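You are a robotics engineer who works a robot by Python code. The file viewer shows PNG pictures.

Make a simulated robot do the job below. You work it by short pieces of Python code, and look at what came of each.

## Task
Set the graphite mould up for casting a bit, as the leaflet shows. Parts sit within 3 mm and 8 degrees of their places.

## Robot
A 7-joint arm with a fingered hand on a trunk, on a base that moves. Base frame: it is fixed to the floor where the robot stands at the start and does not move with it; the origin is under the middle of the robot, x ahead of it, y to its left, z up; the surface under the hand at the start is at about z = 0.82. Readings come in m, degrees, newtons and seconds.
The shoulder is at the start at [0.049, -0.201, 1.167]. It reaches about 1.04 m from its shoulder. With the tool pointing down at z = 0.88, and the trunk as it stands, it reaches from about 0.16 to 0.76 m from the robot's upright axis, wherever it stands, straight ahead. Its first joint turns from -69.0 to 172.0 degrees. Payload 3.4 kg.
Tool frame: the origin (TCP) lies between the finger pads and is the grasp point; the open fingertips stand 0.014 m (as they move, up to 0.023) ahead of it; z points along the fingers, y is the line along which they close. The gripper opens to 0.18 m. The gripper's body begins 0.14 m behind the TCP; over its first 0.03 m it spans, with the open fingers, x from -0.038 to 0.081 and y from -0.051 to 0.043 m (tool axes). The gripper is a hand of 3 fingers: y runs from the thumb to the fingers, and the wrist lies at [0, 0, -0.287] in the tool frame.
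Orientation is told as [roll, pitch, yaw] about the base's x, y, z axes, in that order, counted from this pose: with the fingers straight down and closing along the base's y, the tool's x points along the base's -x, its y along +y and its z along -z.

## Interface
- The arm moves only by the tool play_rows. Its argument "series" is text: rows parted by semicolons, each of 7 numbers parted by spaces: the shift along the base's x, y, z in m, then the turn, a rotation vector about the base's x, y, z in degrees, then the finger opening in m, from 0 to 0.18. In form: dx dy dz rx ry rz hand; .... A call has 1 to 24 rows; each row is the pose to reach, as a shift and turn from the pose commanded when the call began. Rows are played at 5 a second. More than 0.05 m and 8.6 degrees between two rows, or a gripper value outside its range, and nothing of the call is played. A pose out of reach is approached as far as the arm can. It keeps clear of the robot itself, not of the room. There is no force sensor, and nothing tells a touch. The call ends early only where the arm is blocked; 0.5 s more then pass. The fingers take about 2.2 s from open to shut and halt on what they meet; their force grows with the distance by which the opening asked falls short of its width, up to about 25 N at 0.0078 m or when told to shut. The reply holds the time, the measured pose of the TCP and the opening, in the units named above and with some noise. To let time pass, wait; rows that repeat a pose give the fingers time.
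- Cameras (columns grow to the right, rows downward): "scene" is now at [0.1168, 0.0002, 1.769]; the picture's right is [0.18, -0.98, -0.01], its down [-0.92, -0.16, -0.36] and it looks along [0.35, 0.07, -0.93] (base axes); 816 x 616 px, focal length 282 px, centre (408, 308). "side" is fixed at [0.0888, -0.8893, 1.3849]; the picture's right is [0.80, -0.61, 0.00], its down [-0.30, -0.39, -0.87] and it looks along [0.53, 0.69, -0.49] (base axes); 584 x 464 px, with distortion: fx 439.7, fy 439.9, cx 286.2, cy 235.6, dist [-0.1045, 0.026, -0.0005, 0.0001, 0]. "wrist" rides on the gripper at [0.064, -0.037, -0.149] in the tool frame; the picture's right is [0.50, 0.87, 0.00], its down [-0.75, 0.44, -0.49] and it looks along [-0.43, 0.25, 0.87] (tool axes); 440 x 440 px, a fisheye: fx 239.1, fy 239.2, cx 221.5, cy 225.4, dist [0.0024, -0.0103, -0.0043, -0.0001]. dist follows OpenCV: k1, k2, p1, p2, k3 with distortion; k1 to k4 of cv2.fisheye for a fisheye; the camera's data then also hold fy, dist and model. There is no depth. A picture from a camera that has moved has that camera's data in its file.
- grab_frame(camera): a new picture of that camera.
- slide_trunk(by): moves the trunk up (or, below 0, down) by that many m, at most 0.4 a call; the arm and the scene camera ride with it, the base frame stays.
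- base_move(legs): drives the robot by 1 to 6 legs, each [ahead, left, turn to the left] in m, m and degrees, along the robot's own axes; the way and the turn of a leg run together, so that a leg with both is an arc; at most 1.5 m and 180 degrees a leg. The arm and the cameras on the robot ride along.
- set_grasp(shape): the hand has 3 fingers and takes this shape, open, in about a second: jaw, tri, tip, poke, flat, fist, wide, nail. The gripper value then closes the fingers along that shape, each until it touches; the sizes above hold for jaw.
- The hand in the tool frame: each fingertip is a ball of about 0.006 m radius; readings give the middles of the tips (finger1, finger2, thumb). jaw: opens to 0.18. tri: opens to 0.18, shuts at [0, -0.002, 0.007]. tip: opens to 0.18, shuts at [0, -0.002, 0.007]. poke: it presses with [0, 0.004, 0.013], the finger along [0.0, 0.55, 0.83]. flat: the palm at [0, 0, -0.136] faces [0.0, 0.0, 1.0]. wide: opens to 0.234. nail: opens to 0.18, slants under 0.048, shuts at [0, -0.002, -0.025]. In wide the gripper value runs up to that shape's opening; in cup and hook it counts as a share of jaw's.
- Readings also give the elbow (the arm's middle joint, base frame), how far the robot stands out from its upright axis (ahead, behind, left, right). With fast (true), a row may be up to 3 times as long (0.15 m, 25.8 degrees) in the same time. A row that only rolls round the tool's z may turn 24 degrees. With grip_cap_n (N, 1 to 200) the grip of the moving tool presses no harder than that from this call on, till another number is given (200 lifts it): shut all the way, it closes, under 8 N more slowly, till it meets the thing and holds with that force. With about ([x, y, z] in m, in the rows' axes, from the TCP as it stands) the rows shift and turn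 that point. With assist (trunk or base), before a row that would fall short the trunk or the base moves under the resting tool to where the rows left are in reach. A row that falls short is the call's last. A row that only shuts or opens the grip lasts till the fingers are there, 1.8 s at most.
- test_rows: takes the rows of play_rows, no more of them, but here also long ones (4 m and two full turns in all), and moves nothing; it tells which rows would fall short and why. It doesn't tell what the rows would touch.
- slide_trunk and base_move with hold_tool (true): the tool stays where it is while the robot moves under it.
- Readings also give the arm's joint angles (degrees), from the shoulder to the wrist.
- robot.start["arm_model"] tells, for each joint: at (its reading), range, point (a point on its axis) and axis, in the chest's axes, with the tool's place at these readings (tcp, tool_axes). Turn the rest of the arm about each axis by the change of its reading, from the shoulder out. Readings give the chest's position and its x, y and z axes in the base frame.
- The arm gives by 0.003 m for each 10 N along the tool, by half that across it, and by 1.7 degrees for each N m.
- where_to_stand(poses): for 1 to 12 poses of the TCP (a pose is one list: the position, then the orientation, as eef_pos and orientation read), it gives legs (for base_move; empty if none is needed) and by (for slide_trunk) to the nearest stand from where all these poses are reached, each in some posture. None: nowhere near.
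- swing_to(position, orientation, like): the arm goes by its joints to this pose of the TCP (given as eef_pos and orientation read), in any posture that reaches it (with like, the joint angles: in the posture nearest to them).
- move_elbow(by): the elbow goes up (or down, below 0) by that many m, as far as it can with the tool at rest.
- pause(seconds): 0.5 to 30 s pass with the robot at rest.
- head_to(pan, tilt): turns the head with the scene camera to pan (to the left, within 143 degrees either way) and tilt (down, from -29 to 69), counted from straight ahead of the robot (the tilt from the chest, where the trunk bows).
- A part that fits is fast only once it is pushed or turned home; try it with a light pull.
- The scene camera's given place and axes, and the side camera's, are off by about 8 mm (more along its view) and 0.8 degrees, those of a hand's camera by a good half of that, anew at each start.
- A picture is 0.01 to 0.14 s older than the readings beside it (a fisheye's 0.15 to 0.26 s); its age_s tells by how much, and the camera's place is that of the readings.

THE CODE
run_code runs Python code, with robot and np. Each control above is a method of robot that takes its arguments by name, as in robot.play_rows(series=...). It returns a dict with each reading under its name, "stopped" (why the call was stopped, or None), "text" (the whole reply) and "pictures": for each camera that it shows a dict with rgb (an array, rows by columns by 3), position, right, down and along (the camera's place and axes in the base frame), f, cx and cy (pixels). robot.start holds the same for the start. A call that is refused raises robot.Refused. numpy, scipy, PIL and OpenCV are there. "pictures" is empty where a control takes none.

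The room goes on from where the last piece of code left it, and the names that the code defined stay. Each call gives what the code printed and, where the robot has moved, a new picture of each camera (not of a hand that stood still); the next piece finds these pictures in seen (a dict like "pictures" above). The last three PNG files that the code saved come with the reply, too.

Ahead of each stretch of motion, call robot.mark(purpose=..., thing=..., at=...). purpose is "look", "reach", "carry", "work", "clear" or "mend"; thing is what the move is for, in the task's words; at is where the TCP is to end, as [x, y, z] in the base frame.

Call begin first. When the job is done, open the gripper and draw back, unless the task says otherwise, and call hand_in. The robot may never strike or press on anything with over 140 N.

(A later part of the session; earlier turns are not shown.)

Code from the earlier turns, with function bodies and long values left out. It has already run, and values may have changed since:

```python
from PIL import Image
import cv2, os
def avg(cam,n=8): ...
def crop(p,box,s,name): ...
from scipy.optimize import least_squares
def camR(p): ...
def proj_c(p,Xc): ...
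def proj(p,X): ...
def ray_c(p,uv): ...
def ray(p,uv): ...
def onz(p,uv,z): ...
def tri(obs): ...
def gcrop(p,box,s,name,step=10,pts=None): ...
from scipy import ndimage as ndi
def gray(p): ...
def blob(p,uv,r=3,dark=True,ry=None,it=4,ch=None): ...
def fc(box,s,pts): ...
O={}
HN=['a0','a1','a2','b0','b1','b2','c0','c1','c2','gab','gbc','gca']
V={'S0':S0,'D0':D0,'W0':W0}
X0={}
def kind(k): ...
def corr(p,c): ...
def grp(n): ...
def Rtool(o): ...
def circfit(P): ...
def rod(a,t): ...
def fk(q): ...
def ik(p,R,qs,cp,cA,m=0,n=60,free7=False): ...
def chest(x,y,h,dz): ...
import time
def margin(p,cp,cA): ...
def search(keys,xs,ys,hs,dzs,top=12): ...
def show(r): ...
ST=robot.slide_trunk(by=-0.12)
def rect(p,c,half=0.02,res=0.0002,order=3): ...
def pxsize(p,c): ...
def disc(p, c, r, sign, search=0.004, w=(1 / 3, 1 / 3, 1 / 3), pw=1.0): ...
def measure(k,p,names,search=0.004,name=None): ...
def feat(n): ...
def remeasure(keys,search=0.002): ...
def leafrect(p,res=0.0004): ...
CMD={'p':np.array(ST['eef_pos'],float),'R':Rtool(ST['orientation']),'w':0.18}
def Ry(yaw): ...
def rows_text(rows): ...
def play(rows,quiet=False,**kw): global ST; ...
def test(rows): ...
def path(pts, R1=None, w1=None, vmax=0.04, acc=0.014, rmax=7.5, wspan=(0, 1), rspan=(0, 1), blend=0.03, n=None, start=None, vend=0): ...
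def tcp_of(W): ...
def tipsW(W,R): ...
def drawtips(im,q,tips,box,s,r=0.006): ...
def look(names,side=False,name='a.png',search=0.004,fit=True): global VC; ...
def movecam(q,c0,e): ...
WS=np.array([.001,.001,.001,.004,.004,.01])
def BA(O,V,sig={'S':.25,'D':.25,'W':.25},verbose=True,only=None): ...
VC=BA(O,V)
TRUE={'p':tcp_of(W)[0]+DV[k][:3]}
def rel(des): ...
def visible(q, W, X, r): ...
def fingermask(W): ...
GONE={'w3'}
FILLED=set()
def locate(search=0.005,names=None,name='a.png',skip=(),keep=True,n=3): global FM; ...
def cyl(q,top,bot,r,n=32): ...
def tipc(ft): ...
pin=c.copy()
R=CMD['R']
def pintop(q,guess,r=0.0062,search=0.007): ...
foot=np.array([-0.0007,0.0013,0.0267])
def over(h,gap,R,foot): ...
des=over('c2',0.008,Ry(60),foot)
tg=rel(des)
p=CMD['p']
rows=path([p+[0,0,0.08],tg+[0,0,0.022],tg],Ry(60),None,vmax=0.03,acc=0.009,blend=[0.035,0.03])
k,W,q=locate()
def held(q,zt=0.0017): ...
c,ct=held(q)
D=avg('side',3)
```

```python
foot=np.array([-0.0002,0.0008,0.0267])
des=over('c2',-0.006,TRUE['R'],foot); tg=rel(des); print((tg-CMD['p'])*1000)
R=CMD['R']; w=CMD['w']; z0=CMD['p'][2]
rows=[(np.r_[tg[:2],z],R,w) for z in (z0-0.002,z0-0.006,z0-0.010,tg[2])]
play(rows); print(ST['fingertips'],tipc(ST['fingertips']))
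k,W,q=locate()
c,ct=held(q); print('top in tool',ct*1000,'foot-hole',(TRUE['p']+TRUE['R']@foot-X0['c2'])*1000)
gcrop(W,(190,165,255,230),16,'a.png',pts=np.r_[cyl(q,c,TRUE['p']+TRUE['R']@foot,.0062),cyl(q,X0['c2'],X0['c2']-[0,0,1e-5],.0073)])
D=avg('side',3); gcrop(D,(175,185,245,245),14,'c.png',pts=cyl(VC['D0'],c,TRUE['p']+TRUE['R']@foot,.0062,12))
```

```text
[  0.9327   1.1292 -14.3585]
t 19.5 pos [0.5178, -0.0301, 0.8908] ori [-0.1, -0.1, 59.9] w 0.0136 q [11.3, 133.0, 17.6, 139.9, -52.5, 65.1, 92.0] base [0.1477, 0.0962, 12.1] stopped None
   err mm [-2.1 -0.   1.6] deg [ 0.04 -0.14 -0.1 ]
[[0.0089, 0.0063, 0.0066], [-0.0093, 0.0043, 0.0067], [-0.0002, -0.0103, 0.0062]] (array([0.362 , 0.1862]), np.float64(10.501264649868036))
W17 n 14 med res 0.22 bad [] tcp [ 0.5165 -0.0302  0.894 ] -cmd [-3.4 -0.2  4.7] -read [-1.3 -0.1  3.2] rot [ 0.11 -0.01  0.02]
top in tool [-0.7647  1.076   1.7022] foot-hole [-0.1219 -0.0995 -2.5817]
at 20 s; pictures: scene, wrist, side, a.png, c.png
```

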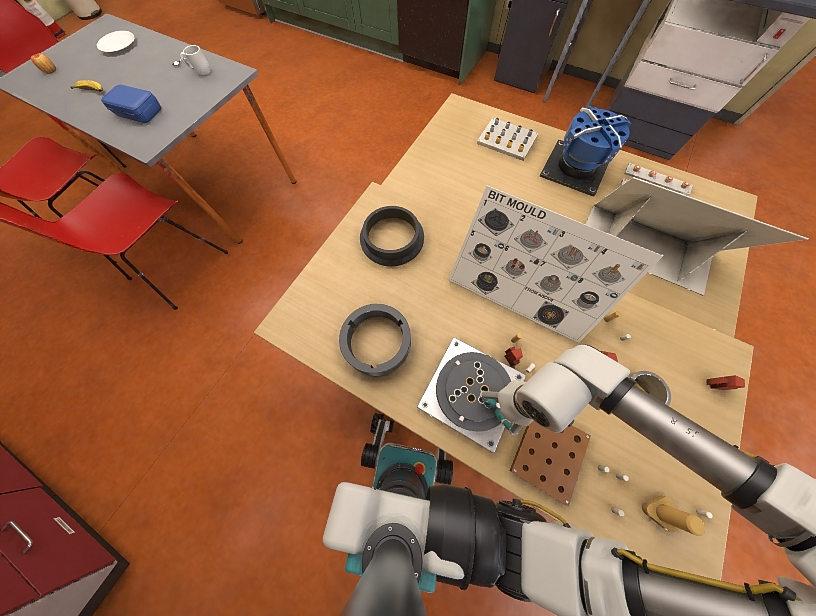

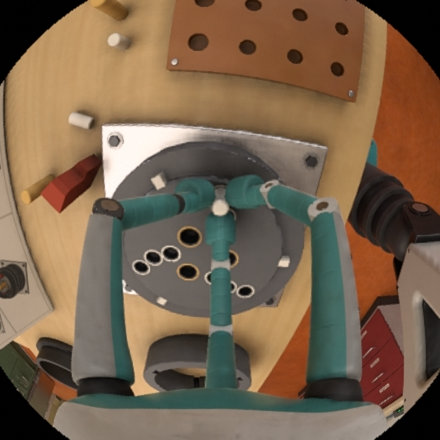

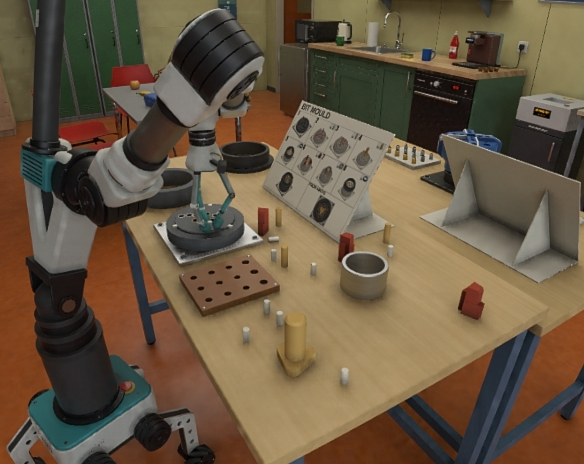

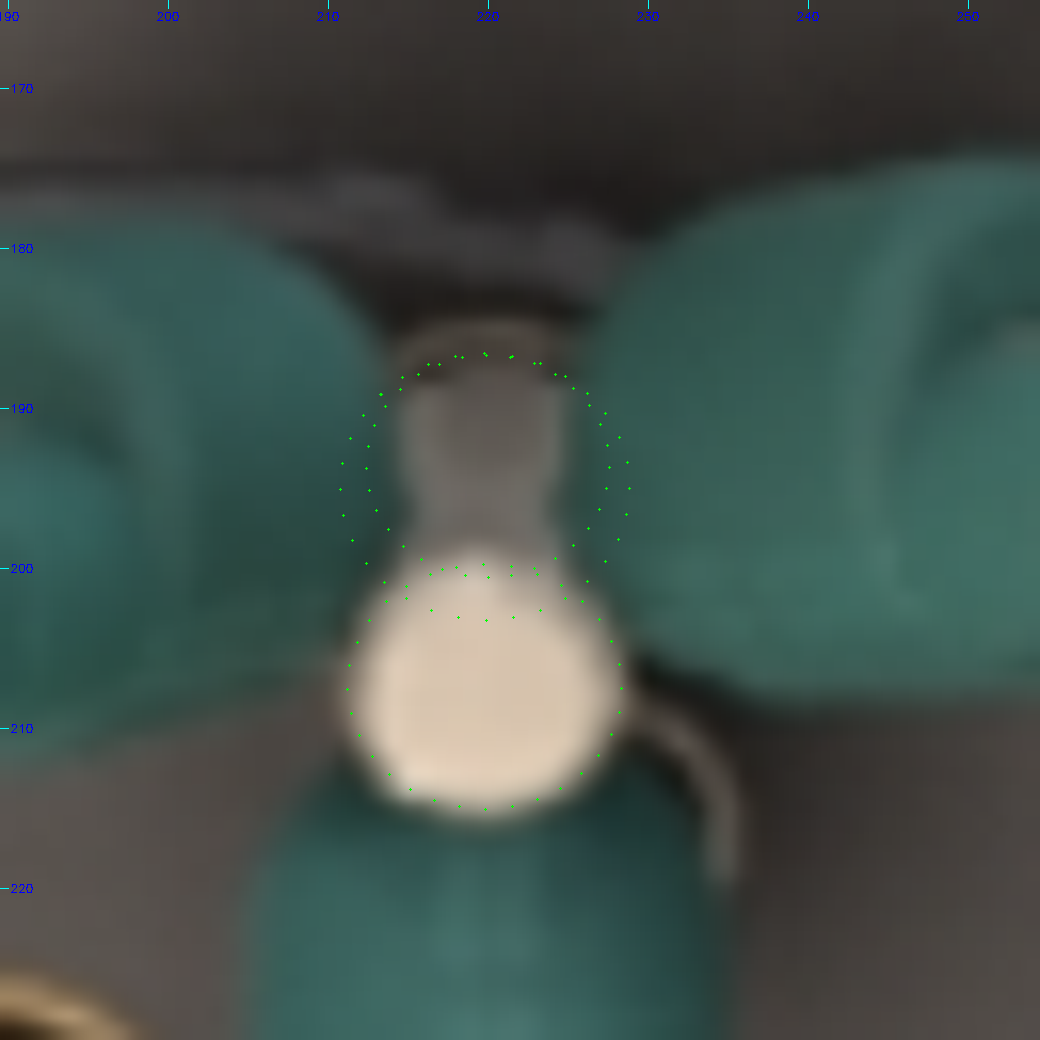

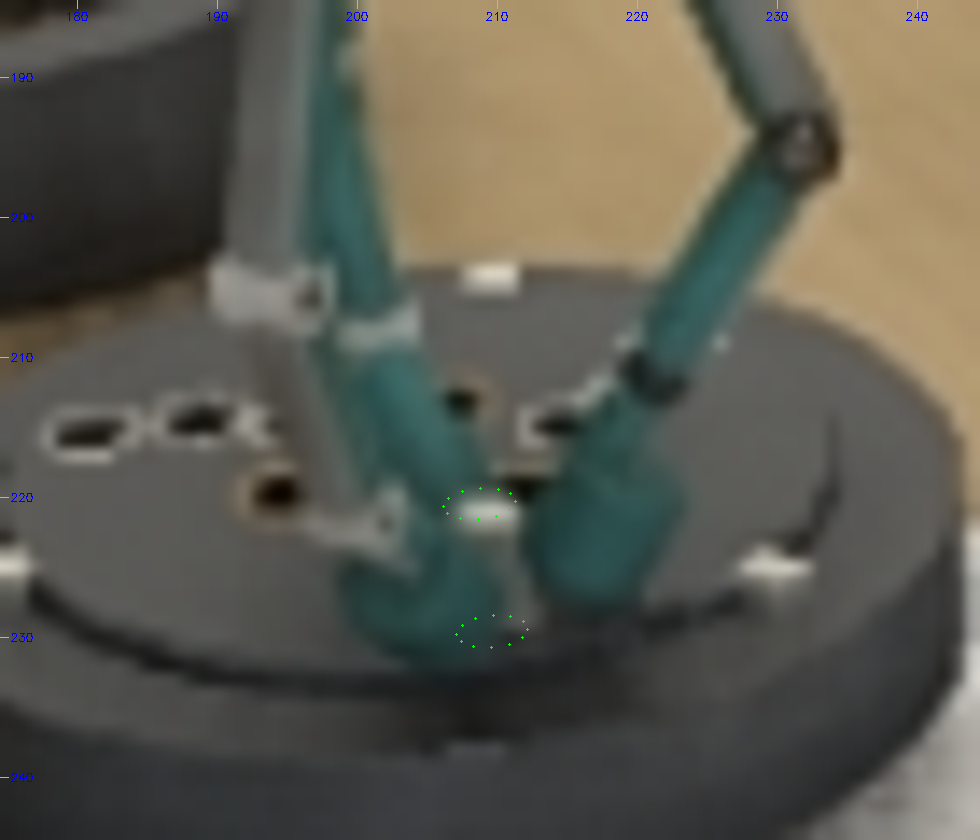

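```python
R=CMD['R']; p=CMD['p'].copy()
robot.mark(purpose='clear',thing='white pin',at=(p+[0,0,0.03]).tolist())
rows=[(p,R,0.024)]+[(p+[0,0,dz],R,w) for dz,w in ((0.006,0.027),(0.017,0.03),(0.027,0.032),(0.03,0.032))]
play(rows); FILLED.add('c2')
k,W,q=locate(keep=False)
D=avg('side',3); S=avg('scene',3)
def pinheight(q,h,r=0.0062,hs=np.arange(0.006,0.026,0.0005),w=(.5,.25,.25)):
    best=[(disc(q,X0[h]+[0,0,z],r,1,0.0004,w,.5)[1],z) for z in hs]; return max(best)
print(pinheight(q,'c2'))
z=pinheight(q,'c2')[1]
gcrop(W,(190,160,255,225),16,'a.png',pts=cyl(q,X0['c2']+[0,0,z],X0['c2'],.0062))
gcrop(D,(175,185,245,245),14,'c.png',pts=cyl(VC['D0'],X0['c2']+[0,0,z],X0['c2'],.0062,12))
```

```text
t 21.8 pos [0.5184, -0.0313, 0.9205] ori [-0.1, -0.2, 59.9] w 0.0308 q [14.7, 132.4, 19.0, 137.8, -48.7, 69.7, 89.9] base [0.1477, 0.0962, 12.1] stopped None
   err mm [-1.5 -1.2  1.3] deg [ 0.12 -0.19 -0.1 ]
W18 n 16 med res 0.22 bad [('c1', np.float64(1.0))] tcp [ 0.5166 -0.0309  0.9178] -cmd [-3.3 -0.9 -1.4] -read [-1.8  0.4 -2.7] rot [ 0.31 -0.04 -0.05]
(7.6441521644592285, np.float64(0.01900000000000001))
at 22 s; pictures: scene, wrist, side, a.png, c.png
```

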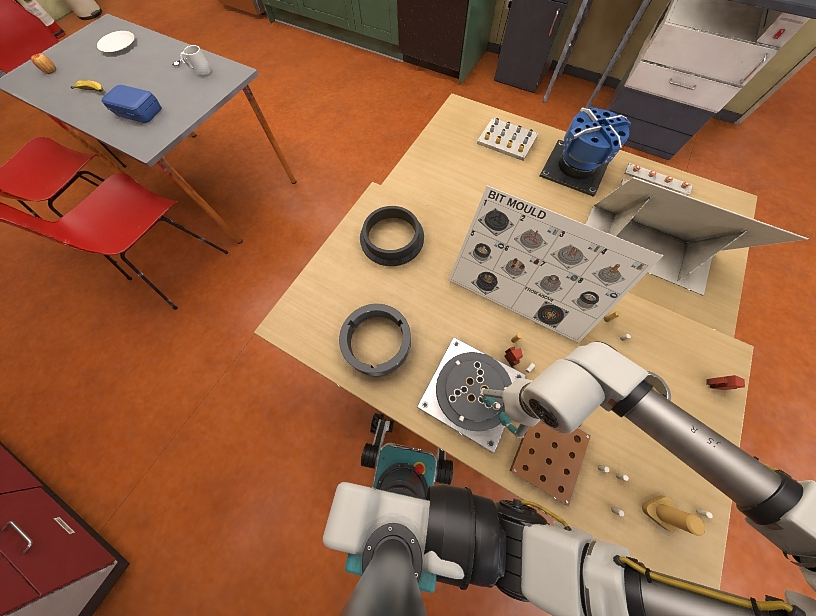

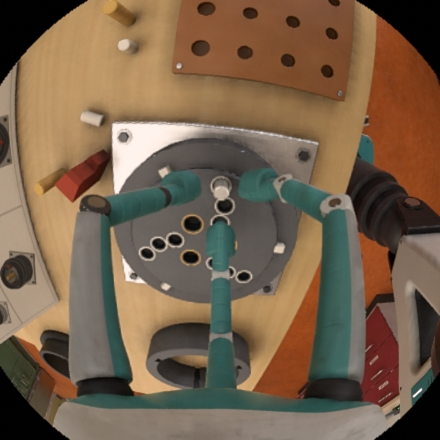

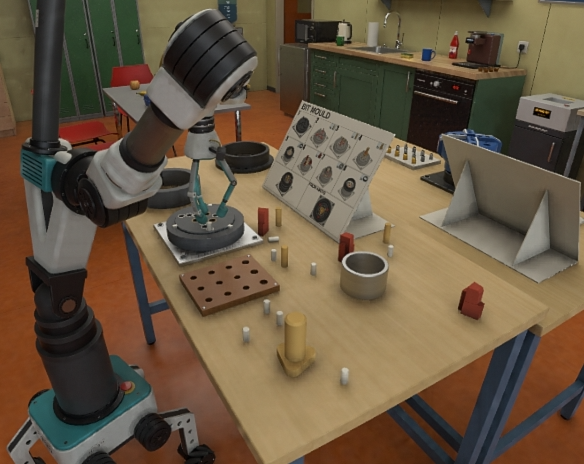

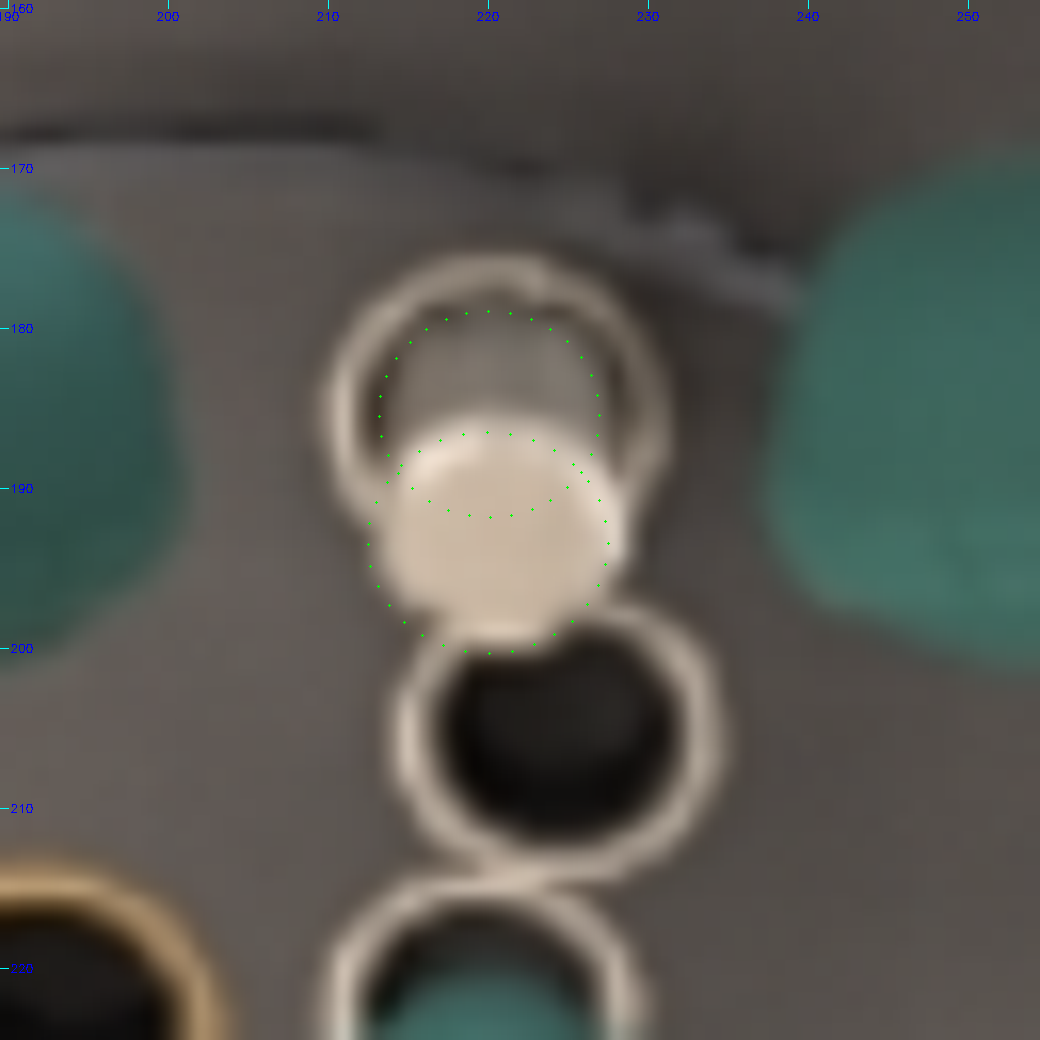

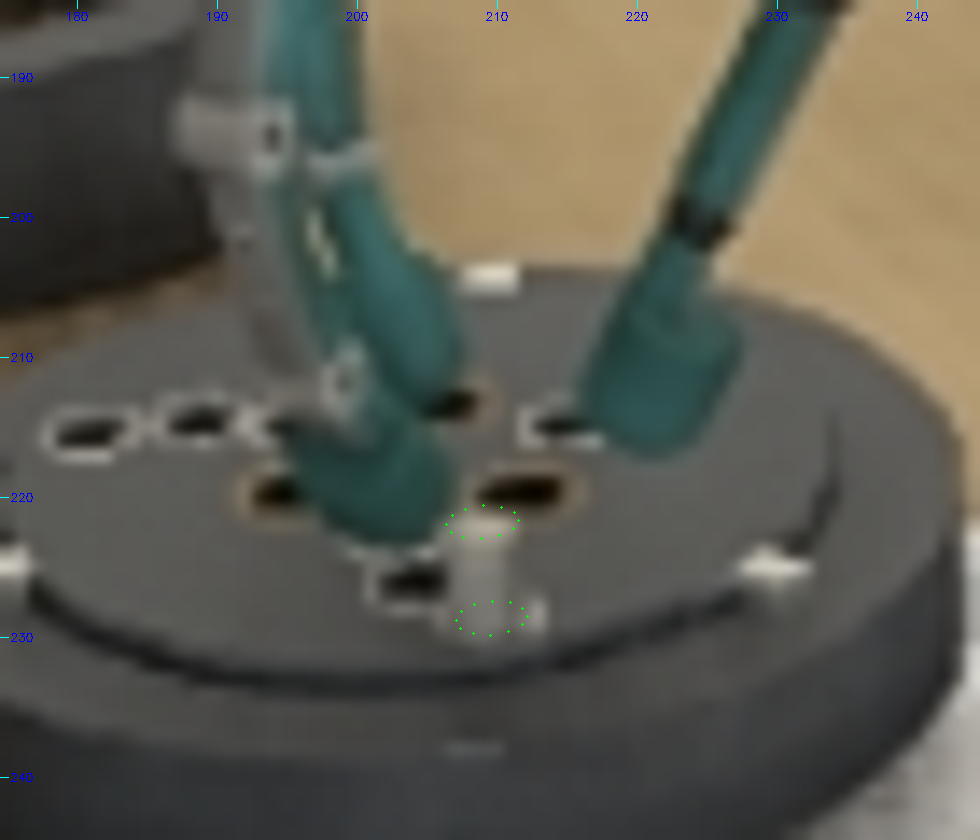

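```python
Wm=avg('wrist',16); qm=dict(q); qm['f32']=Wm['f32']
tiles=[]
for n in ['c1','gca','gab','a0','a1','a2']:
    t=rect(qm,X0[n],0.011,0.00005).mean(2); t=np.clip((t-2)/40,0,1)*255; t=np.dstack([t]*3).astype(np.uint8).copy()
    d=X0[n]-q['position']; off=d[:2]/-d[2]  # lateral shift per depth
    for dep,col in ((0.007,(0,255,0)),(0.012,(255,0,0))):
        cc=-off*dep*(-d[2]/(-d[2]+dep)); r=(0.0081 if n[0]=='g' else 0.0066)*(-d[2]/(-d[2]+dep))
        for th in np.linspace(0,6.28,30): cv2.circle(t,(int(220-(cc[1]+r*np.sin(th))/0.00005),int(220-(cc[0]+r*np.cos(th))/0.00005)),1,col,-1)
    cv2.putText(t,n,(5,20),0,.7,(0,0,255),2); tiles.append(t)
Image.fromarray(np.vstack([np.hstack(tiles[:3]),np.hstack(tiles[3:])])).save('a.png')
im=leafrect(VC['W3'],0.0001); Image.fromarray(im[500:1400,3200:4200]).save('b.png')
```

```text
at 22 s; pictures: a.png, b.png
```

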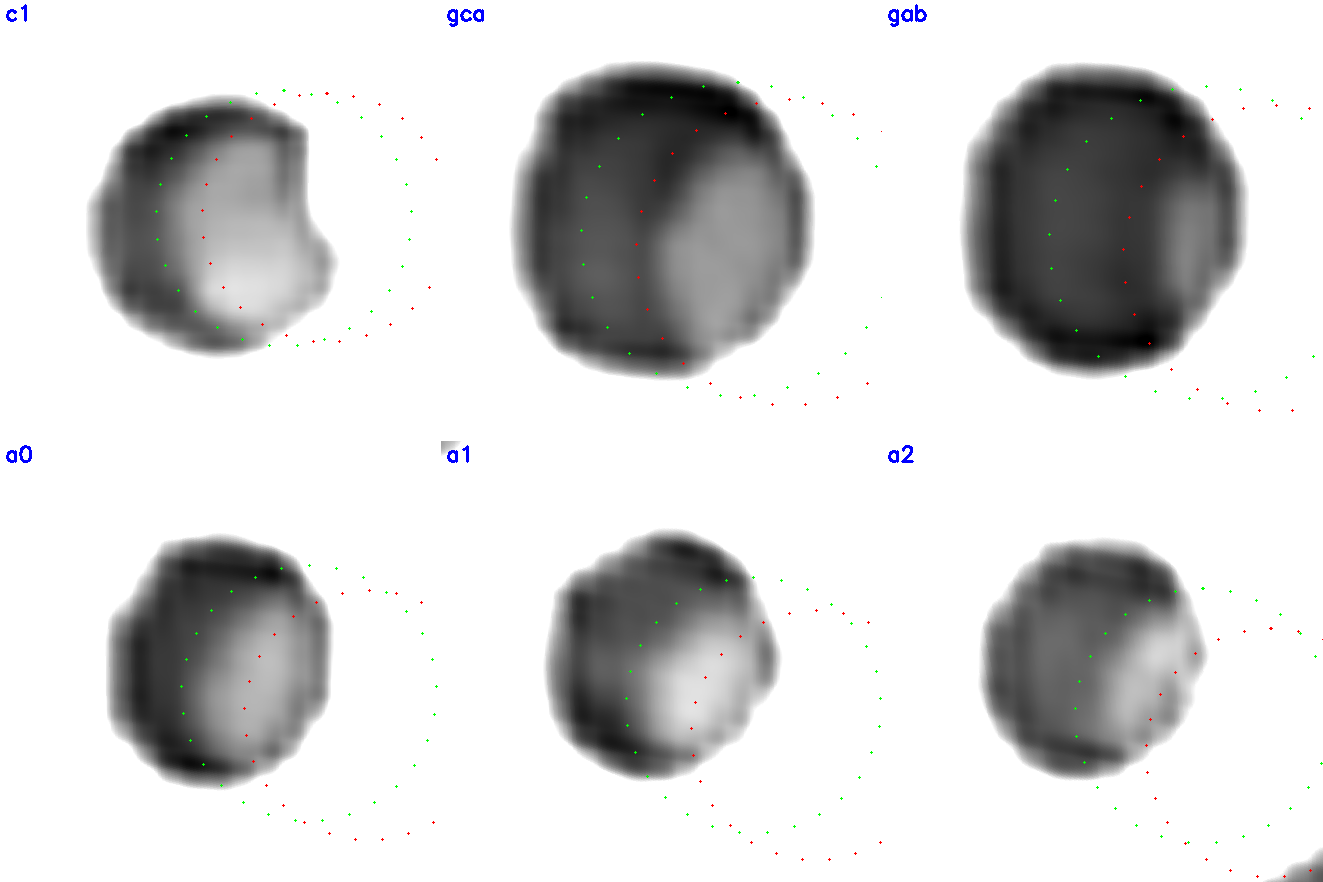

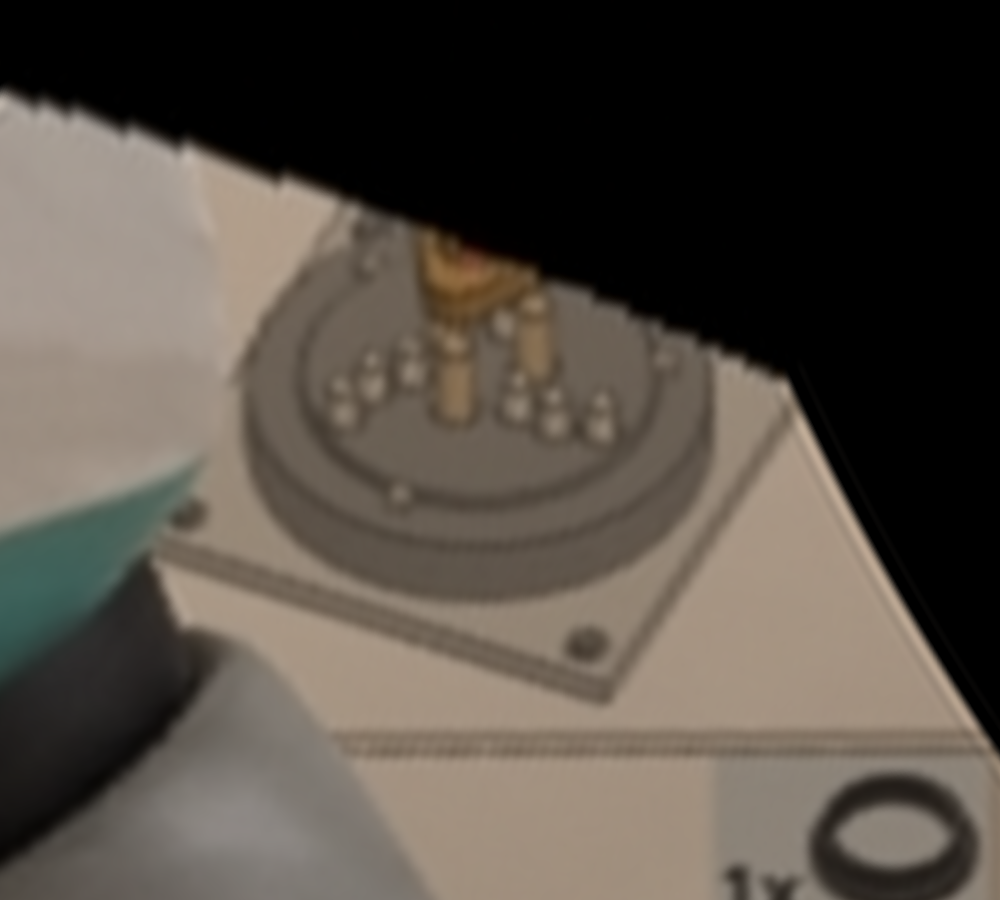

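```python
WS[2]=0.003
for kk in ('W17','W18'):
    for n in O: O[n].pop(kk,None)
TILES=[]
def tile(W,pts=None,box=(188,165,252,229),s=5,txt=''):
    im=gcrop(W,box,s,None,step=0,pts=pts); cv2.putText(im,txt,(4,14),0,.5,(255,255,0),1); TILES.append(cv2.resize(im,(320,320)))
def flush(name='a.png'):
    if not TILES: return
    T_=list(TILES)
    while len(T_)>4 and len(T_)%4: T_.append(np.zeros_like(T_[0]))
    Image.fromarray(np.vstack([np.hstack(T_[i:i+4]) for i in range(0,len(T_),4)])).save(name); TILES.clear()
def loc(**kw):
    k,W,q=locate(**kw); TRUE['pp']=TRUE['p'].copy(); TRUE['p']=np.r_[TRUE['p'][:2],ST['eef_pos'][2]+0.0002]; return k,W,q
OFF=np.array([-0.003,0.0,0.0011])   # true minus commanded, usual value
PR={'w':dict(r=0.0062,L=0.025,dz=0.002,op=0.032,ins=0.0065,w=(.7,.1,.2)),'g':dict(r=0.0076,L=0.0505,dz=-0.001,op=0.036,ins=0.011,w=(1,0,0))}
AIM=np.array([-0.0005,0.0006,0])
H={}
def release_rows(w=0.024):
    return [(CMD['p'].copy(),CMD['R'],w)]
def go_pin(n,yaw,zs=0.925,via=None,hover=0.03,release=False,R1=None):
    P=PR[n[0]]; R1=Ry(yaw) if R1 is None else R1
    tg=X0[n]+[0,0,hover]-OFF; p=CMD['p']; rows=[]
    if release:
        robot.mark(purpose='clear',thing=H['thing'],at=(p+[0,0,.03]).tolist()); rows=release_rows(H['rel']); FILLED.add(H['hole'])
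    st=(p,CMD['R'],rows[-1][2] if rows else CMD['w'])
    pts=([np.r_[p[:2],zs]] if zs-p[2]>0.01 else [])+(via or [])+[np.r_[tg[:2],max(zs-0.01,tg[2]+0.025)],tg]
    rows2=path(pts,R1,P['op'],vmax=0.04,acc=0.011,blend=0.022,start=st,rspan=(.2,.85),wspan=(.1,.6))
    if release: play(rows+rows2[:2],quiet=True) if False else None
    H['thing']='white pin' if n[0]=='w' else 'gold pin'
    robot.mark(purpose='reach',thing=H['thing'],at=(X0[n]+[0,0,P['dz']]).tolist())
    play(rows+rows2,quiet=True)
def find_pin(n):
    P=PR[n[0]]; k,W,q=loc(skip=(n,))
    c,sc=disc(q,X0[n],P['r'],1,0.004,P['w'],.5); print(' pin',n,'off map',((c-X0[n])*1000).round(1),'score',round(sc,1))
    tile(W,cyl(q,c,c-[0,0,P['L']],P['r'],16),box=(188,150,252,214),txt=n+' hover')
    assert sc>3.5 and np.linalg.norm(c-X0[n])<0.0035,'pin not where expected'
    H['pin']=c; H['n']=n
def grasp_pin():
    n=H['n']; P=PR[n[0]]; c=H['pin']; R=CMD['R']
    des=c+[0,0,P['dz']]-TRUE['R']@AIM; tg=rel(des); p=CMD['p']
    rows=path([np.r_[tg[:2],p[2]-0.012],tg],None,2*P['r']+0.011,vmax=0.012,acc=0.007,blend=0.01)
    play(rows+[(tg,R,0.0)],quiet=True); GONE.add(n)
    k,W,q=loc(keep=False); zt=TRUE['p'][2]-c[2]
    top,sc=disc(q,TRUE['pp']+TRUE['R']@[0,0,zt],P['r'],1,0.007,P['w'],.5); tt=TRUE['R'].T@(top-TRUE['pp']); f0=TRUE['R'].T@(c-[0,0,P['L']]-TRUE['p'])
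    print(' grip w',ST['width'],'tips',np.round(tipc(ST['fingertips'])[0],1),'top',(tt*1000).round(1),'old foot',(f0*1000).round(1),'score',round(sc,1))
    H['top']=tt; H['foot']=np.r_[0.6*f0[:2]+0.4*tt[:2],f0[2]]; H['zt']=zt
    tile(W,cyl(q,top,TRUE['pp']+TRUE['R']@H['foot'],P['r'],16),txt=n+' grip')
    assert sc>3.5 and np.linalg.norm((tt-f0)[:2])<0.14*P['L']+0.0005,'pin leans or is missing'
def footfit(q,guess,r,sig=0.0008,half=32):
    # near arc of the foot against the dark hole
    d=(q['position']-guess)[:2]; d/=np.linalg.norm(d); a0=np.arctan2(d[1],d[0]); th=a0+np.radians(np.linspace(-half,half,17)); N=np.c_[np.cos(th),np.sin(th),0*th]
    g=q['f32'].mean(2); rs=np.arange(-0.0028,0.0029,0.0001); E=[]
    for nn in N:
        uv=proj(q,guess+np.outer(r+rs,nn)); pr=ndi.map_coordinates(g,[uv[:,1],uv[:,0]],order=3); gr=-np.gradient(pr); i=gr.argmax(); E.append((rs[i],gr[i]))
    E=np.array(E); w=np.clip(E[:,1]/np.median(E[:,1]),0,1)
    s=least_squares(lambda x: np.r_[w*(N[:,:2]@x-E[:,0])/0.0004,x/np.array(sig)],np.zeros(2),loss='soft_l1',x_scale=1e-3)
    return guess+np.r_[s.x,0],np.median(E[:,1])
def carry_pin(h,yaw,zs=0.93,via=None,gap=0.008):
    P=PR[H['n'][0]]; R1=Ry(yaw); H['hole']=h; H['rel']=2*P['r']+0.011
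    tg=over(h,gap,R1,H['foot'])-OFF; p=CMD['p']
    rows=path([np.r_[p[:2],zs]]+(via or [])+[np.r_[tg[:2],max(zs,tg[2]+0.022)],tg],R1,None,vmax=0.04,acc=0.010,blend=0.022,rspan=(.15,.75))
    robot.mark(purpose='carry',thing=H['thing'],at=over(h,-P['ins'],R1,H['foot']).tolist())
    play(rows,quiet=True)
def aim_pin():
    P=PR[H['n'][0]]; h=H['hole']; k,W,q=loc(skip=(h,))
    top,sc=disc(q,TRUE['pp']+TRUE['R']@[0,0,H['zt']],P['r'],1,0.007,P['w'],.5); tt=TRUE['R'].T@(top-TRUE['pp'])
    g=TRUE['pp']+TRUE['R']@H['foot']; f,st=footfit(q,g,P['r']+0.0002); ft=TRUE['R'].T@(f-TRUE['pp'])
    print(' top',(tt*1000).round(1),'foot prior',(H['foot']*1000).round(1),'fit',(ft*1000).round(1),'edge',round(st,1),'foot-hole',((f-X0[h])*1000).round(1))
    tile(W,np.r_[cyl(q,top,f,P['r'],16),cyl(q,X0[h],X0[h]-[0,0,1e-5],P['r']+.0011,16)],txt=h+' aim')
    assert sc>3.5 and np.linalg.norm(tt-H['top'])<0.002,'pin moved in the grip'
    H['top']=tt
    if st>1.0 and np.linalg.norm(ft-H['foot'])<0.0022: H['foot']=ft
    else: assert np.linalg.norm((H['foot']-tt)[:2])<0.0015,'foot not found'
def insert_pin():
    P=PR[H['n'][0]]; h=H['hole']; tg=rel(over(h,-P['ins'],TRUE['R'],H['foot'])); R=CMD['R']; w=CMD['w']; z0=CMD['p'][2]; L=z0-tg[2]
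    play([(np.r_[tg[:2],z0-L*f],R,w) for f in (0.12,0.4,0.68,0.92,1)],quiet=True)
    k,W,q=loc(keep=False,skip=(h,))
    top,sc=disc(q,TRUE['pp']+TRUE['R']@[0,0,H['zt']],P['r'],1,0.007,P['w'],.5); tt=TRUE['R'].T@(top-TRUE['pp'])
    print(' in: top',(tt*1000).round(1),'top-hole',((top-X0[h])*1000).round(1),'z err',round((ST['eef_pos'][2]-CMD['p'][2])*1000,1),'tips z',np.array(ST['fingertips'])[:,2])
    tile(W,cyl(q,top,X0[h],P['r'],16),txt=h+' in')
    assert np.linalg.norm(tt-H['top'])<0.0018 and np.linalg.norm((top-X0[h])[:2])<0.003,'pin may be jammed'
try:
    go_pin('w1',60); find_pin('w1'); grasp_pin(); carry_pin('a2',60); aim_pin()
finally: flush()
```

```text
W19 n 21 med res 0.18 bad [('g0', np.float64(0.9))] tcp [ 0.6073 -0.1706  0.8777] -cmd [-1.7  0.2  3.7] -read [-0.6  0.8  4. ] rot [-0.08 -0.27  0.  ]
 pin w1 off map [0.  0.6 0. ] score 4.4
W20 n 17 med res 0.15 bad [] tcp [ 0.6057 -0.1707  0.8473] -cmd [-2.4  0.4  0.2] -read [0.3 0.1 1. ] rot [-0.01 -0.15  0.02]
 grip w 0.01 tips [0.2 1.7] top [-0.7  1.7  1.5] old foot [-0.6 -0.  26.5] score 8.6
W21 n 5 med res 0.34 bad [] tcp [0.5957 0.045  0.9051] -cmd [-4.2  0.1  1.8] -read [-1.2  0.1  0.7] rot [-0.08  0.2  -0.26]
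 top [-0.8  1.9  1.5] foot prior [-0.6  0.7 26.5] fit [ 0.2  0.6 26.5] edge 4.5 foot-hole [-1.6 -0.7  8.7]
at 30 s; pictures: scene, wrist, side, a.png
```

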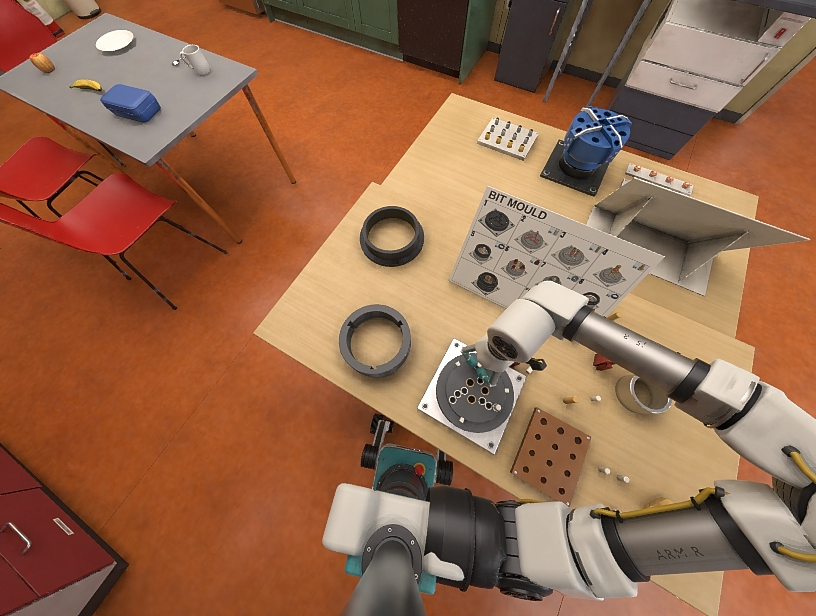

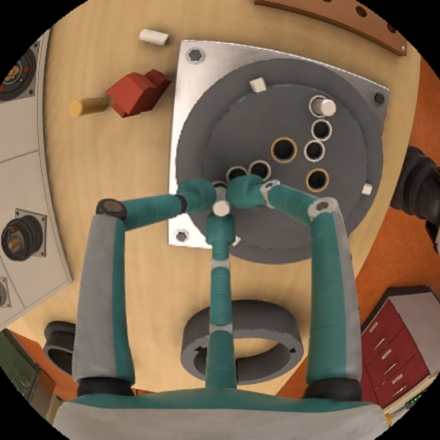

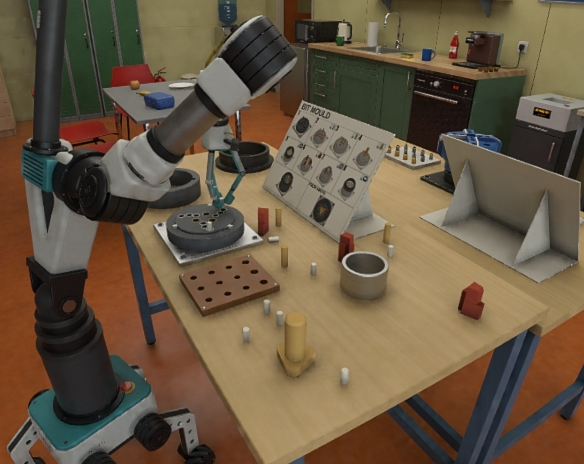

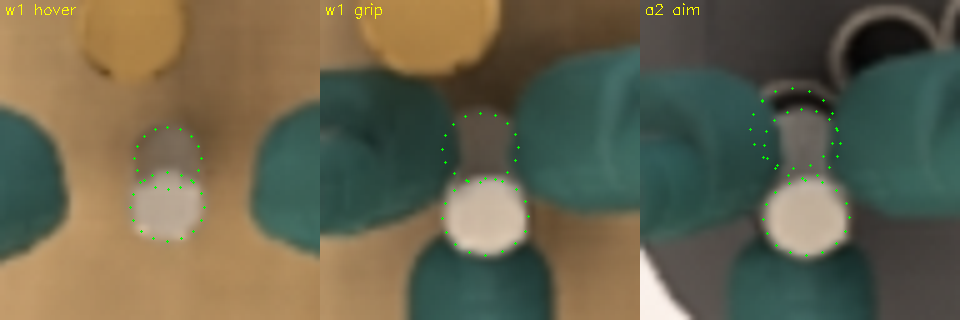

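```python
def radial(q,c,rs):
    th=np.linspace(0,6.283,40,endpoint=False); g=q['f32'].mean(2); o=[]
    for r in rs:
        uv=proj(q,c+r*np.c_[np.cos(th),np.sin(th),0*th]); o.append(np.median(ndi.map_coordinates(g,[uv[:,1],uv[:,0]],order=1)))
    return np.array(o).round()
rs=np.arange(0.004,0.0126,0.0005); print(rs*1000)
for n in ['c1','c0','gca','gbc']: print(n,radial(VC['W21'],X0[n],rs))
def feat(n):
    g=grp(n)
    if g=='rack': return (0.0085 if int(n[1:])<3 else 0.007,-1,(1,0,0),1)
    if g=='mould': return (0.0089 if n[0]=='g' else 0.0073,-1,(.5,.3,.2),.5)
    if g=='wtop': return (0.0062,1,(0.2,0.2,0.6),.5)
    if g=='gtop': return (0.0076,1,(1,0,0),.5)
    if g=='bolt': return (0.005,-1,(.33,.33,.33),.5)
def grp(n):
    if n[0]=='r' and n[1:].isdigit(): return 'rack'
    if n in HN: return 'mould'
    if n[0]=='w' and n[1:].isdigit(): return 'wtop'
    if n[0]=='g' and n[1:].isdigit(): return 'gtop'
    if n[:4]=='bolt': return 'bolt'
    return n
# w0 was nudged after its hover picture; drop later sightings
for kk in list(O['w0']):
    if kk[0]=='W' and int(kk[1:])>11: O['w0'].pop(kk)
for n in HN:
    for kk in ('W0','S0','D0'): pass
remeasure([kk for kk in VC if kk[0]=='W' and kk not in('W0','W17','W18','W20')]+['S2','S1'],0.0015)
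t0=time.time(); VC.update(BA(O,V,only=['W11','W16','W19','W21'])); print(time.time()-t0)
mc=np.mean([X0[n] for n in HN],0); print('mould c',mc)
for n in HN:
    d=X0[n]-mc; print(n,X0[n],round(np.hypot(*d[:2])*1000,2),round(np.degrees(np.arctan2(d[1],d[0]))%120,2))
```

```text
[ 4.   4.5  5.   5.5  6.   6.5  7.   7.5  8.   8.5  9.   9.5 10.  10.5 11.  11.5 12.  12.5]
c1 [ 25.  23.  23.  24.  29.  40.  68. 106. 117. 110. 110. 119.  99. 100.  87.  79.  71.  69.]
c0 [ 24.  22.  21.  23.  27.  35.  59.  98. 131. 126. 126. 142. 111.  89.  79.  73.  72.  71.]
gca [ 20.  20.  20.  19.  18.  17.  18.  25.  41.  61.  81. 100.  98.  97.  87.  76.  69.  69.]
gbc [ 15.  15.  14.  14.  14.  15.  18.  27.  41.  61.  89. 108. 104. 101. 102.  86.  76.  72.]
W11 rms 0.07 worst w0 0.2 dv [2.1 0.5 0.6] [-0.09 -0.14 -1.06]
W16 rms 0.08 worst w1 0.3 dv [-0.  -0.2  0.4] [-0.08  0.08  0.03]
W19 rms 0.09 worst c1 0.2 dv [0.4 0.  3.2] [-0.04 -0.03  0.1 ]
W21 rms 0.09 worst gca 0.2 dv [-0.2 -0.8  0. ] [ 0.01  0.02 -0.2 ]
S [7.7 5.9 5.7] [ 0.18 -1.05 -0.01]
D [ 5.6  2.6 -2.2] [-0.19  0.02 -0.15]
W [ 2.4  4.  -6.5] [-0.14  0.04  0.34]
2.568044900894165
mould c [0.5342 0.0321 0.8699]
a0 [0.563  0.0286 0.8699] 28.97 113.13
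a1 [0.5812 0.0338 0.8699] 46.99 2.14
a2 [0.5965 0.0464 0.8699] 63.91 12.91
b0 [0.5228 0.0589 0.8699] 29.13 113.13
b1 [0.5096 0.0718 0.8699] 46.75 1.86
b2 [0.4906 0.0788 0.8699] 63.87 13.04
c0 [0.5168 0.0089 0.8699] 29.0 112.95
c1 [ 0.5121 -0.0093  0.8699] 46.92 1.88
c2 [ 0.5155 -0.0291  0.8699] 63.99 13.01
gab [0.5487 0.0512 0.8699] 23.94 52.94
gbc [0.5104 0.035  0.8699] 23.99 52.92
gca [0.5436 0.01   0.8699] 23.98 52.99
at 30 s; pictures: none, as the robot has not moved
```

```python
MC=mc.copy()
def polar(r,a): return MC+np.array([r*np.cos(np.radians(a)),r*np.sin(np.radians(a)),0])
def idealize():
    for b,o in (('a',0),('b',120),('c',240)):
        X0[b+'0']=polar(.029,-7+o); X0[b+'1']=polar(.047,2+o); X0[b+'2']=polar(.064,13+o)
    X0['gab']=polar(.024,53); X0['gbc']=polar(.024,173); X0['gca']=polar(.024,293)
idealize()
try:
    aim_pin(); insert_pin()
    go_pin('w2',60,release=True); find_pin('w2'); grasp_pin(); carry_pin('b2',60); aim_pin()
finally: flush()
```

```text
W22 n 4 med res 0.1 bad [] tcp [0.5962 0.0453 0.904 ] -cmd [-3.7  0.3  0.8] -read [-0.7  0.4 -0.4] rot [-0.06  0.14 -0.26]
 top [-0.8  1.9  1.5] foot prior [ 0.2  0.6 26.5] fit [ 0.3  0.6 26.5] edge 4.7 foot-hole [-1.1 -1.1  7.6]
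W23 n 4 med res 0.05 bad [] tcp [0.5977 0.0458 0.8888] -cmd [-3.3 -0.3  0.3] -read [-0.6 -1.1  0.4] rot [-0.18  0.21 -0.24]
 in: top [-0.8  2.1  1.5] top-hole [-0.3  1.1 17.4] z err -0.1 tips z [0.0062 0.0068 0.0071]
W24 n 9 med res 0.19 bad [] tcp [ 0.6434 -0.2731  0.876 ] -cmd [-2.5 -0.1  2.4] -read [-0.9  0.9  2.5] rot [ 0.16  0.09 -0.11]
 pin w2 off map [-0.5 -0.4  0. ] score 4.9
W25 n 11 med res 0.14 bad [] tcp [ 0.6426 -0.2742  0.8465] -cmd [-2.7 -0.2 -0.1] -read [-1.1  0.  -1.4] rot [ 0.14  0.2  -0.18]
 grip w 0.0099 tips [ 0.3 -0.4] top [-1.4  0.8  3.4] old foot [-0.7  0.4 28.4] score 8.1
W26 n 7 med res 0.05 bad [] tcp [0.49   0.0777 0.9078] -cmd [-3.6 -0.1  2.7] -read [-1.  -0.6  0.9] rot [-0.24  0.15 -0.09]
 top [-2.   0.9  3.4] foot prior [-0.9  0.6 28.4] fit [-1.4  0.5 28.4] edge 4.3 foot-hole [-0.4  0.1  9.6]
at 44 s; pictures: scene, wrist, side, a.png
```

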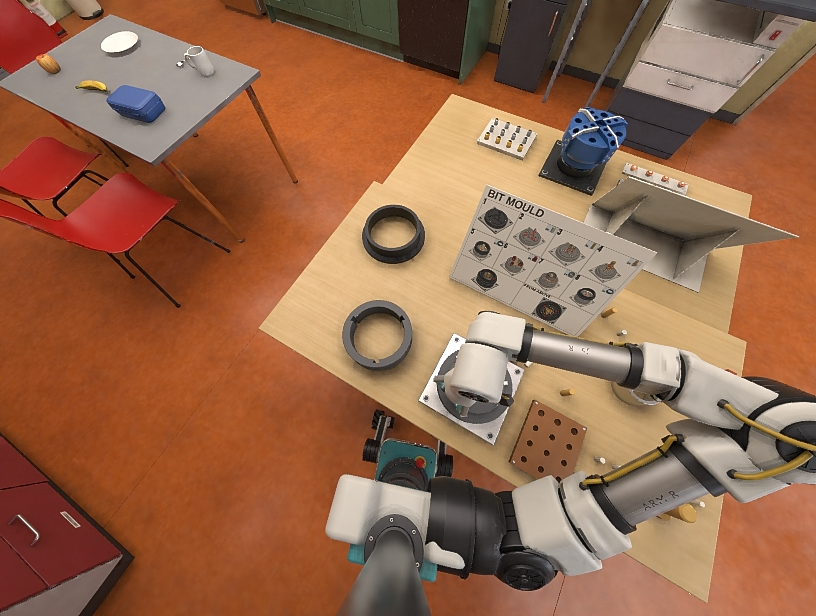

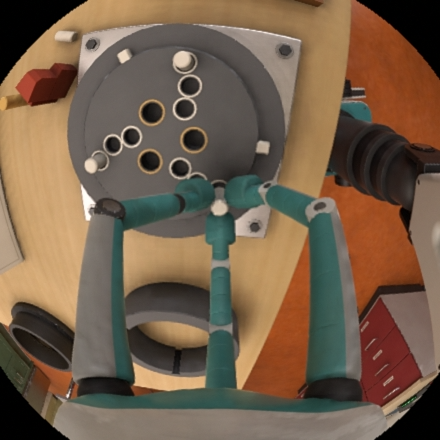

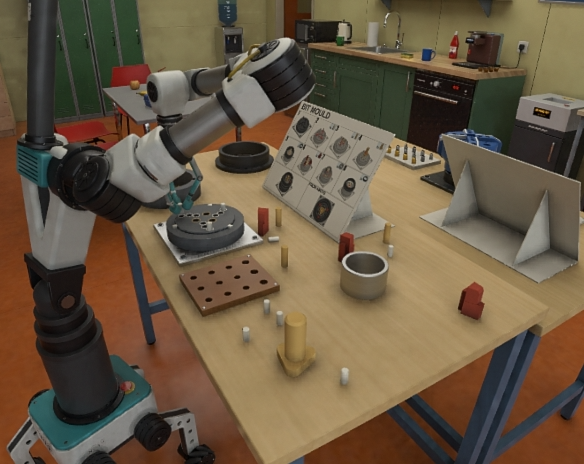

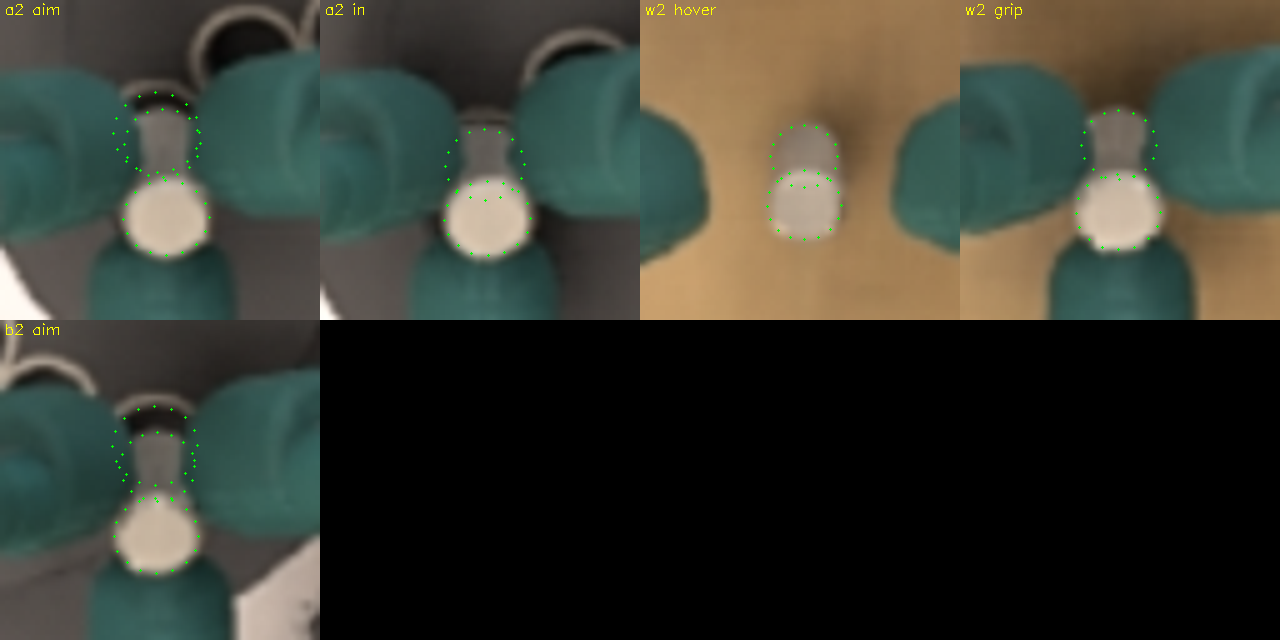

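```python
def loc(rest=False,**kw):
    k,W,q=locate(**kw); TRUE['pp']=TRUE['p'].copy()
    if not rest: TRUE['p']=np.r_[TRUE['p'][:2],0.5*(ST['eef_pos'][2]+0.0001)+0.5*(CMD['p'][2]+0.0007)]
    return k,W,q
def grasp_pin():
    n=H['n']; P=PR[n[0]]; c=H['pin']; R=CMD['R']
    des=c+[0,0,P['dz']]-TRUE['R']@AIM; tg=rel(des); p=CMD['p']
    rows=path([np.r_[tg[:2],p[2]-0.012],tg],None,2*P['r']+0.011,vmax=0.012,acc=0.007,blend=0.01)
    play(rows+[(tg,R,0.0)],quiet=True); GONE.add(n)
    k,W,q=loc(rest=True,keep=False); zt=TRUE['p'][2]-c[2]
    top,sc=disc(q,TRUE['pp']+TRUE['R']@[0,0,zt],P['r'],1,0.007,P['w'],.5); tt=TRUE['R'].T@(top-TRUE['pp']); f0=TRUE['R'].T@(c-[0,0,P['L']]-TRUE['p'])
    print(' grip w',ST['width'],'tips',np.round(tipc(ST['fingertips'])[0],1),'top',(tt*1000).round(1),'old foot',(f0*1000).round(1),'score',round(sc,1))
    H['top']=tt; H['foot']=np.r_[0.6*f0[:2]+0.4*tt[:2],f0[2]]; H['zt']=zt
    tile(W,cyl(q,top,TRUE['pp']+TRUE['R']@H['foot'],P['r'],16),txt=n+' grip')
    assert sc>3.5 and np.linalg.norm((tt-f0)[:2])<0.14*P['L']+0.0005,'pin leans or is missing'
H['zt']=0.0016; H['foot']=np.array([-0.0005,0.0003,0.0266]); H['top']=np.array([-0.0012,0.0005,0.0016])
print(ST['joint angles'],ST['chest position'])
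try:
    aim_pin(); insert_pin()
    go_pin('w5',60,release=True); find_pin('w5'); grasp_pin(); carry_pin('b1',70); aim_pin()
finally: flush()
print(ST['joint angles'],ST['chest position'])
```

```text
[-31.3, 137.9, 68.4, 134.5, -59.3, 76.5, 124.4] [0.2253, 0.11, 1.0628]
W27 n 7 med res 0.06 bad [] tcp [0.49   0.0777 0.9078] -cmd [-3.6 -0.1  2.6] -read [-1.  -0.6  0.9] rot [-0.24  0.16 -0.09]
 top [-1.2  0.5  1.6] foot prior [-0.5  0.3 26.6] fit [-0.7  0.2 26.6] edge 4.3 foot-hole [-0.4 -0.6 11.3]
W28 n 7 med res 0.07 bad [] tcp [0.4901 0.0783 0.8915] -cmd [-3.9 -0.1  2.8] -read [-2.   0.1  0.6] rot [-0.2   0.21 -0.15]
 in: top [-1.   0.3  1.6] top-hole [-0.3  0.4 20. ] z err 2.2 tips z [0.0076 0.0065 0.0063]
W29 n 11 med res 0.12 bad [] tcp [ 0.4823 -0.3198  0.8752] -cmd [-2.4 -0.   1.6] -read [-0.3  0.6  0.7] rot [0.09 0.15 0.06]
 pin w5 off map [-0.1  0.   0. ] score 5.0
W30 n 10 med res 0.07 bad [] tcp [ 0.4818 -0.3211  0.8461] -cmd [-2.5 -0.7  0.3] -read [0.3 0.1 0.7] rot [ 0.05  0.13 -0.01]
 grip w 0.0115 tips [-0.  -0.8] top [-1.8  0.3  1.4] old foot [-1.1  0.8 26.4] score 8.0
W31 n 11 med res 0.11 bad [] tcp [ 0.4821 -0.3196  0.9089] -cmd [ -30.3 -390.     5.7] -read [-0.9  0.  -3.4] rot [ 0.08 -0.04 -9.64]
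 top [-1.7  0.4  1.4] foot prior [-1.3  0.6 26.4] fit [-1.2  1.3 26.4] edge 0.6 foot-hole [ -27.7 -389.8   12.6]
[-66.2, 60.4, 109.7, 125.6, -77.1, 115.8, 49.6] [0.2225, 0.1062, 1.0652]
at 55 s; pictures: scene, wrist, side, a.png
```

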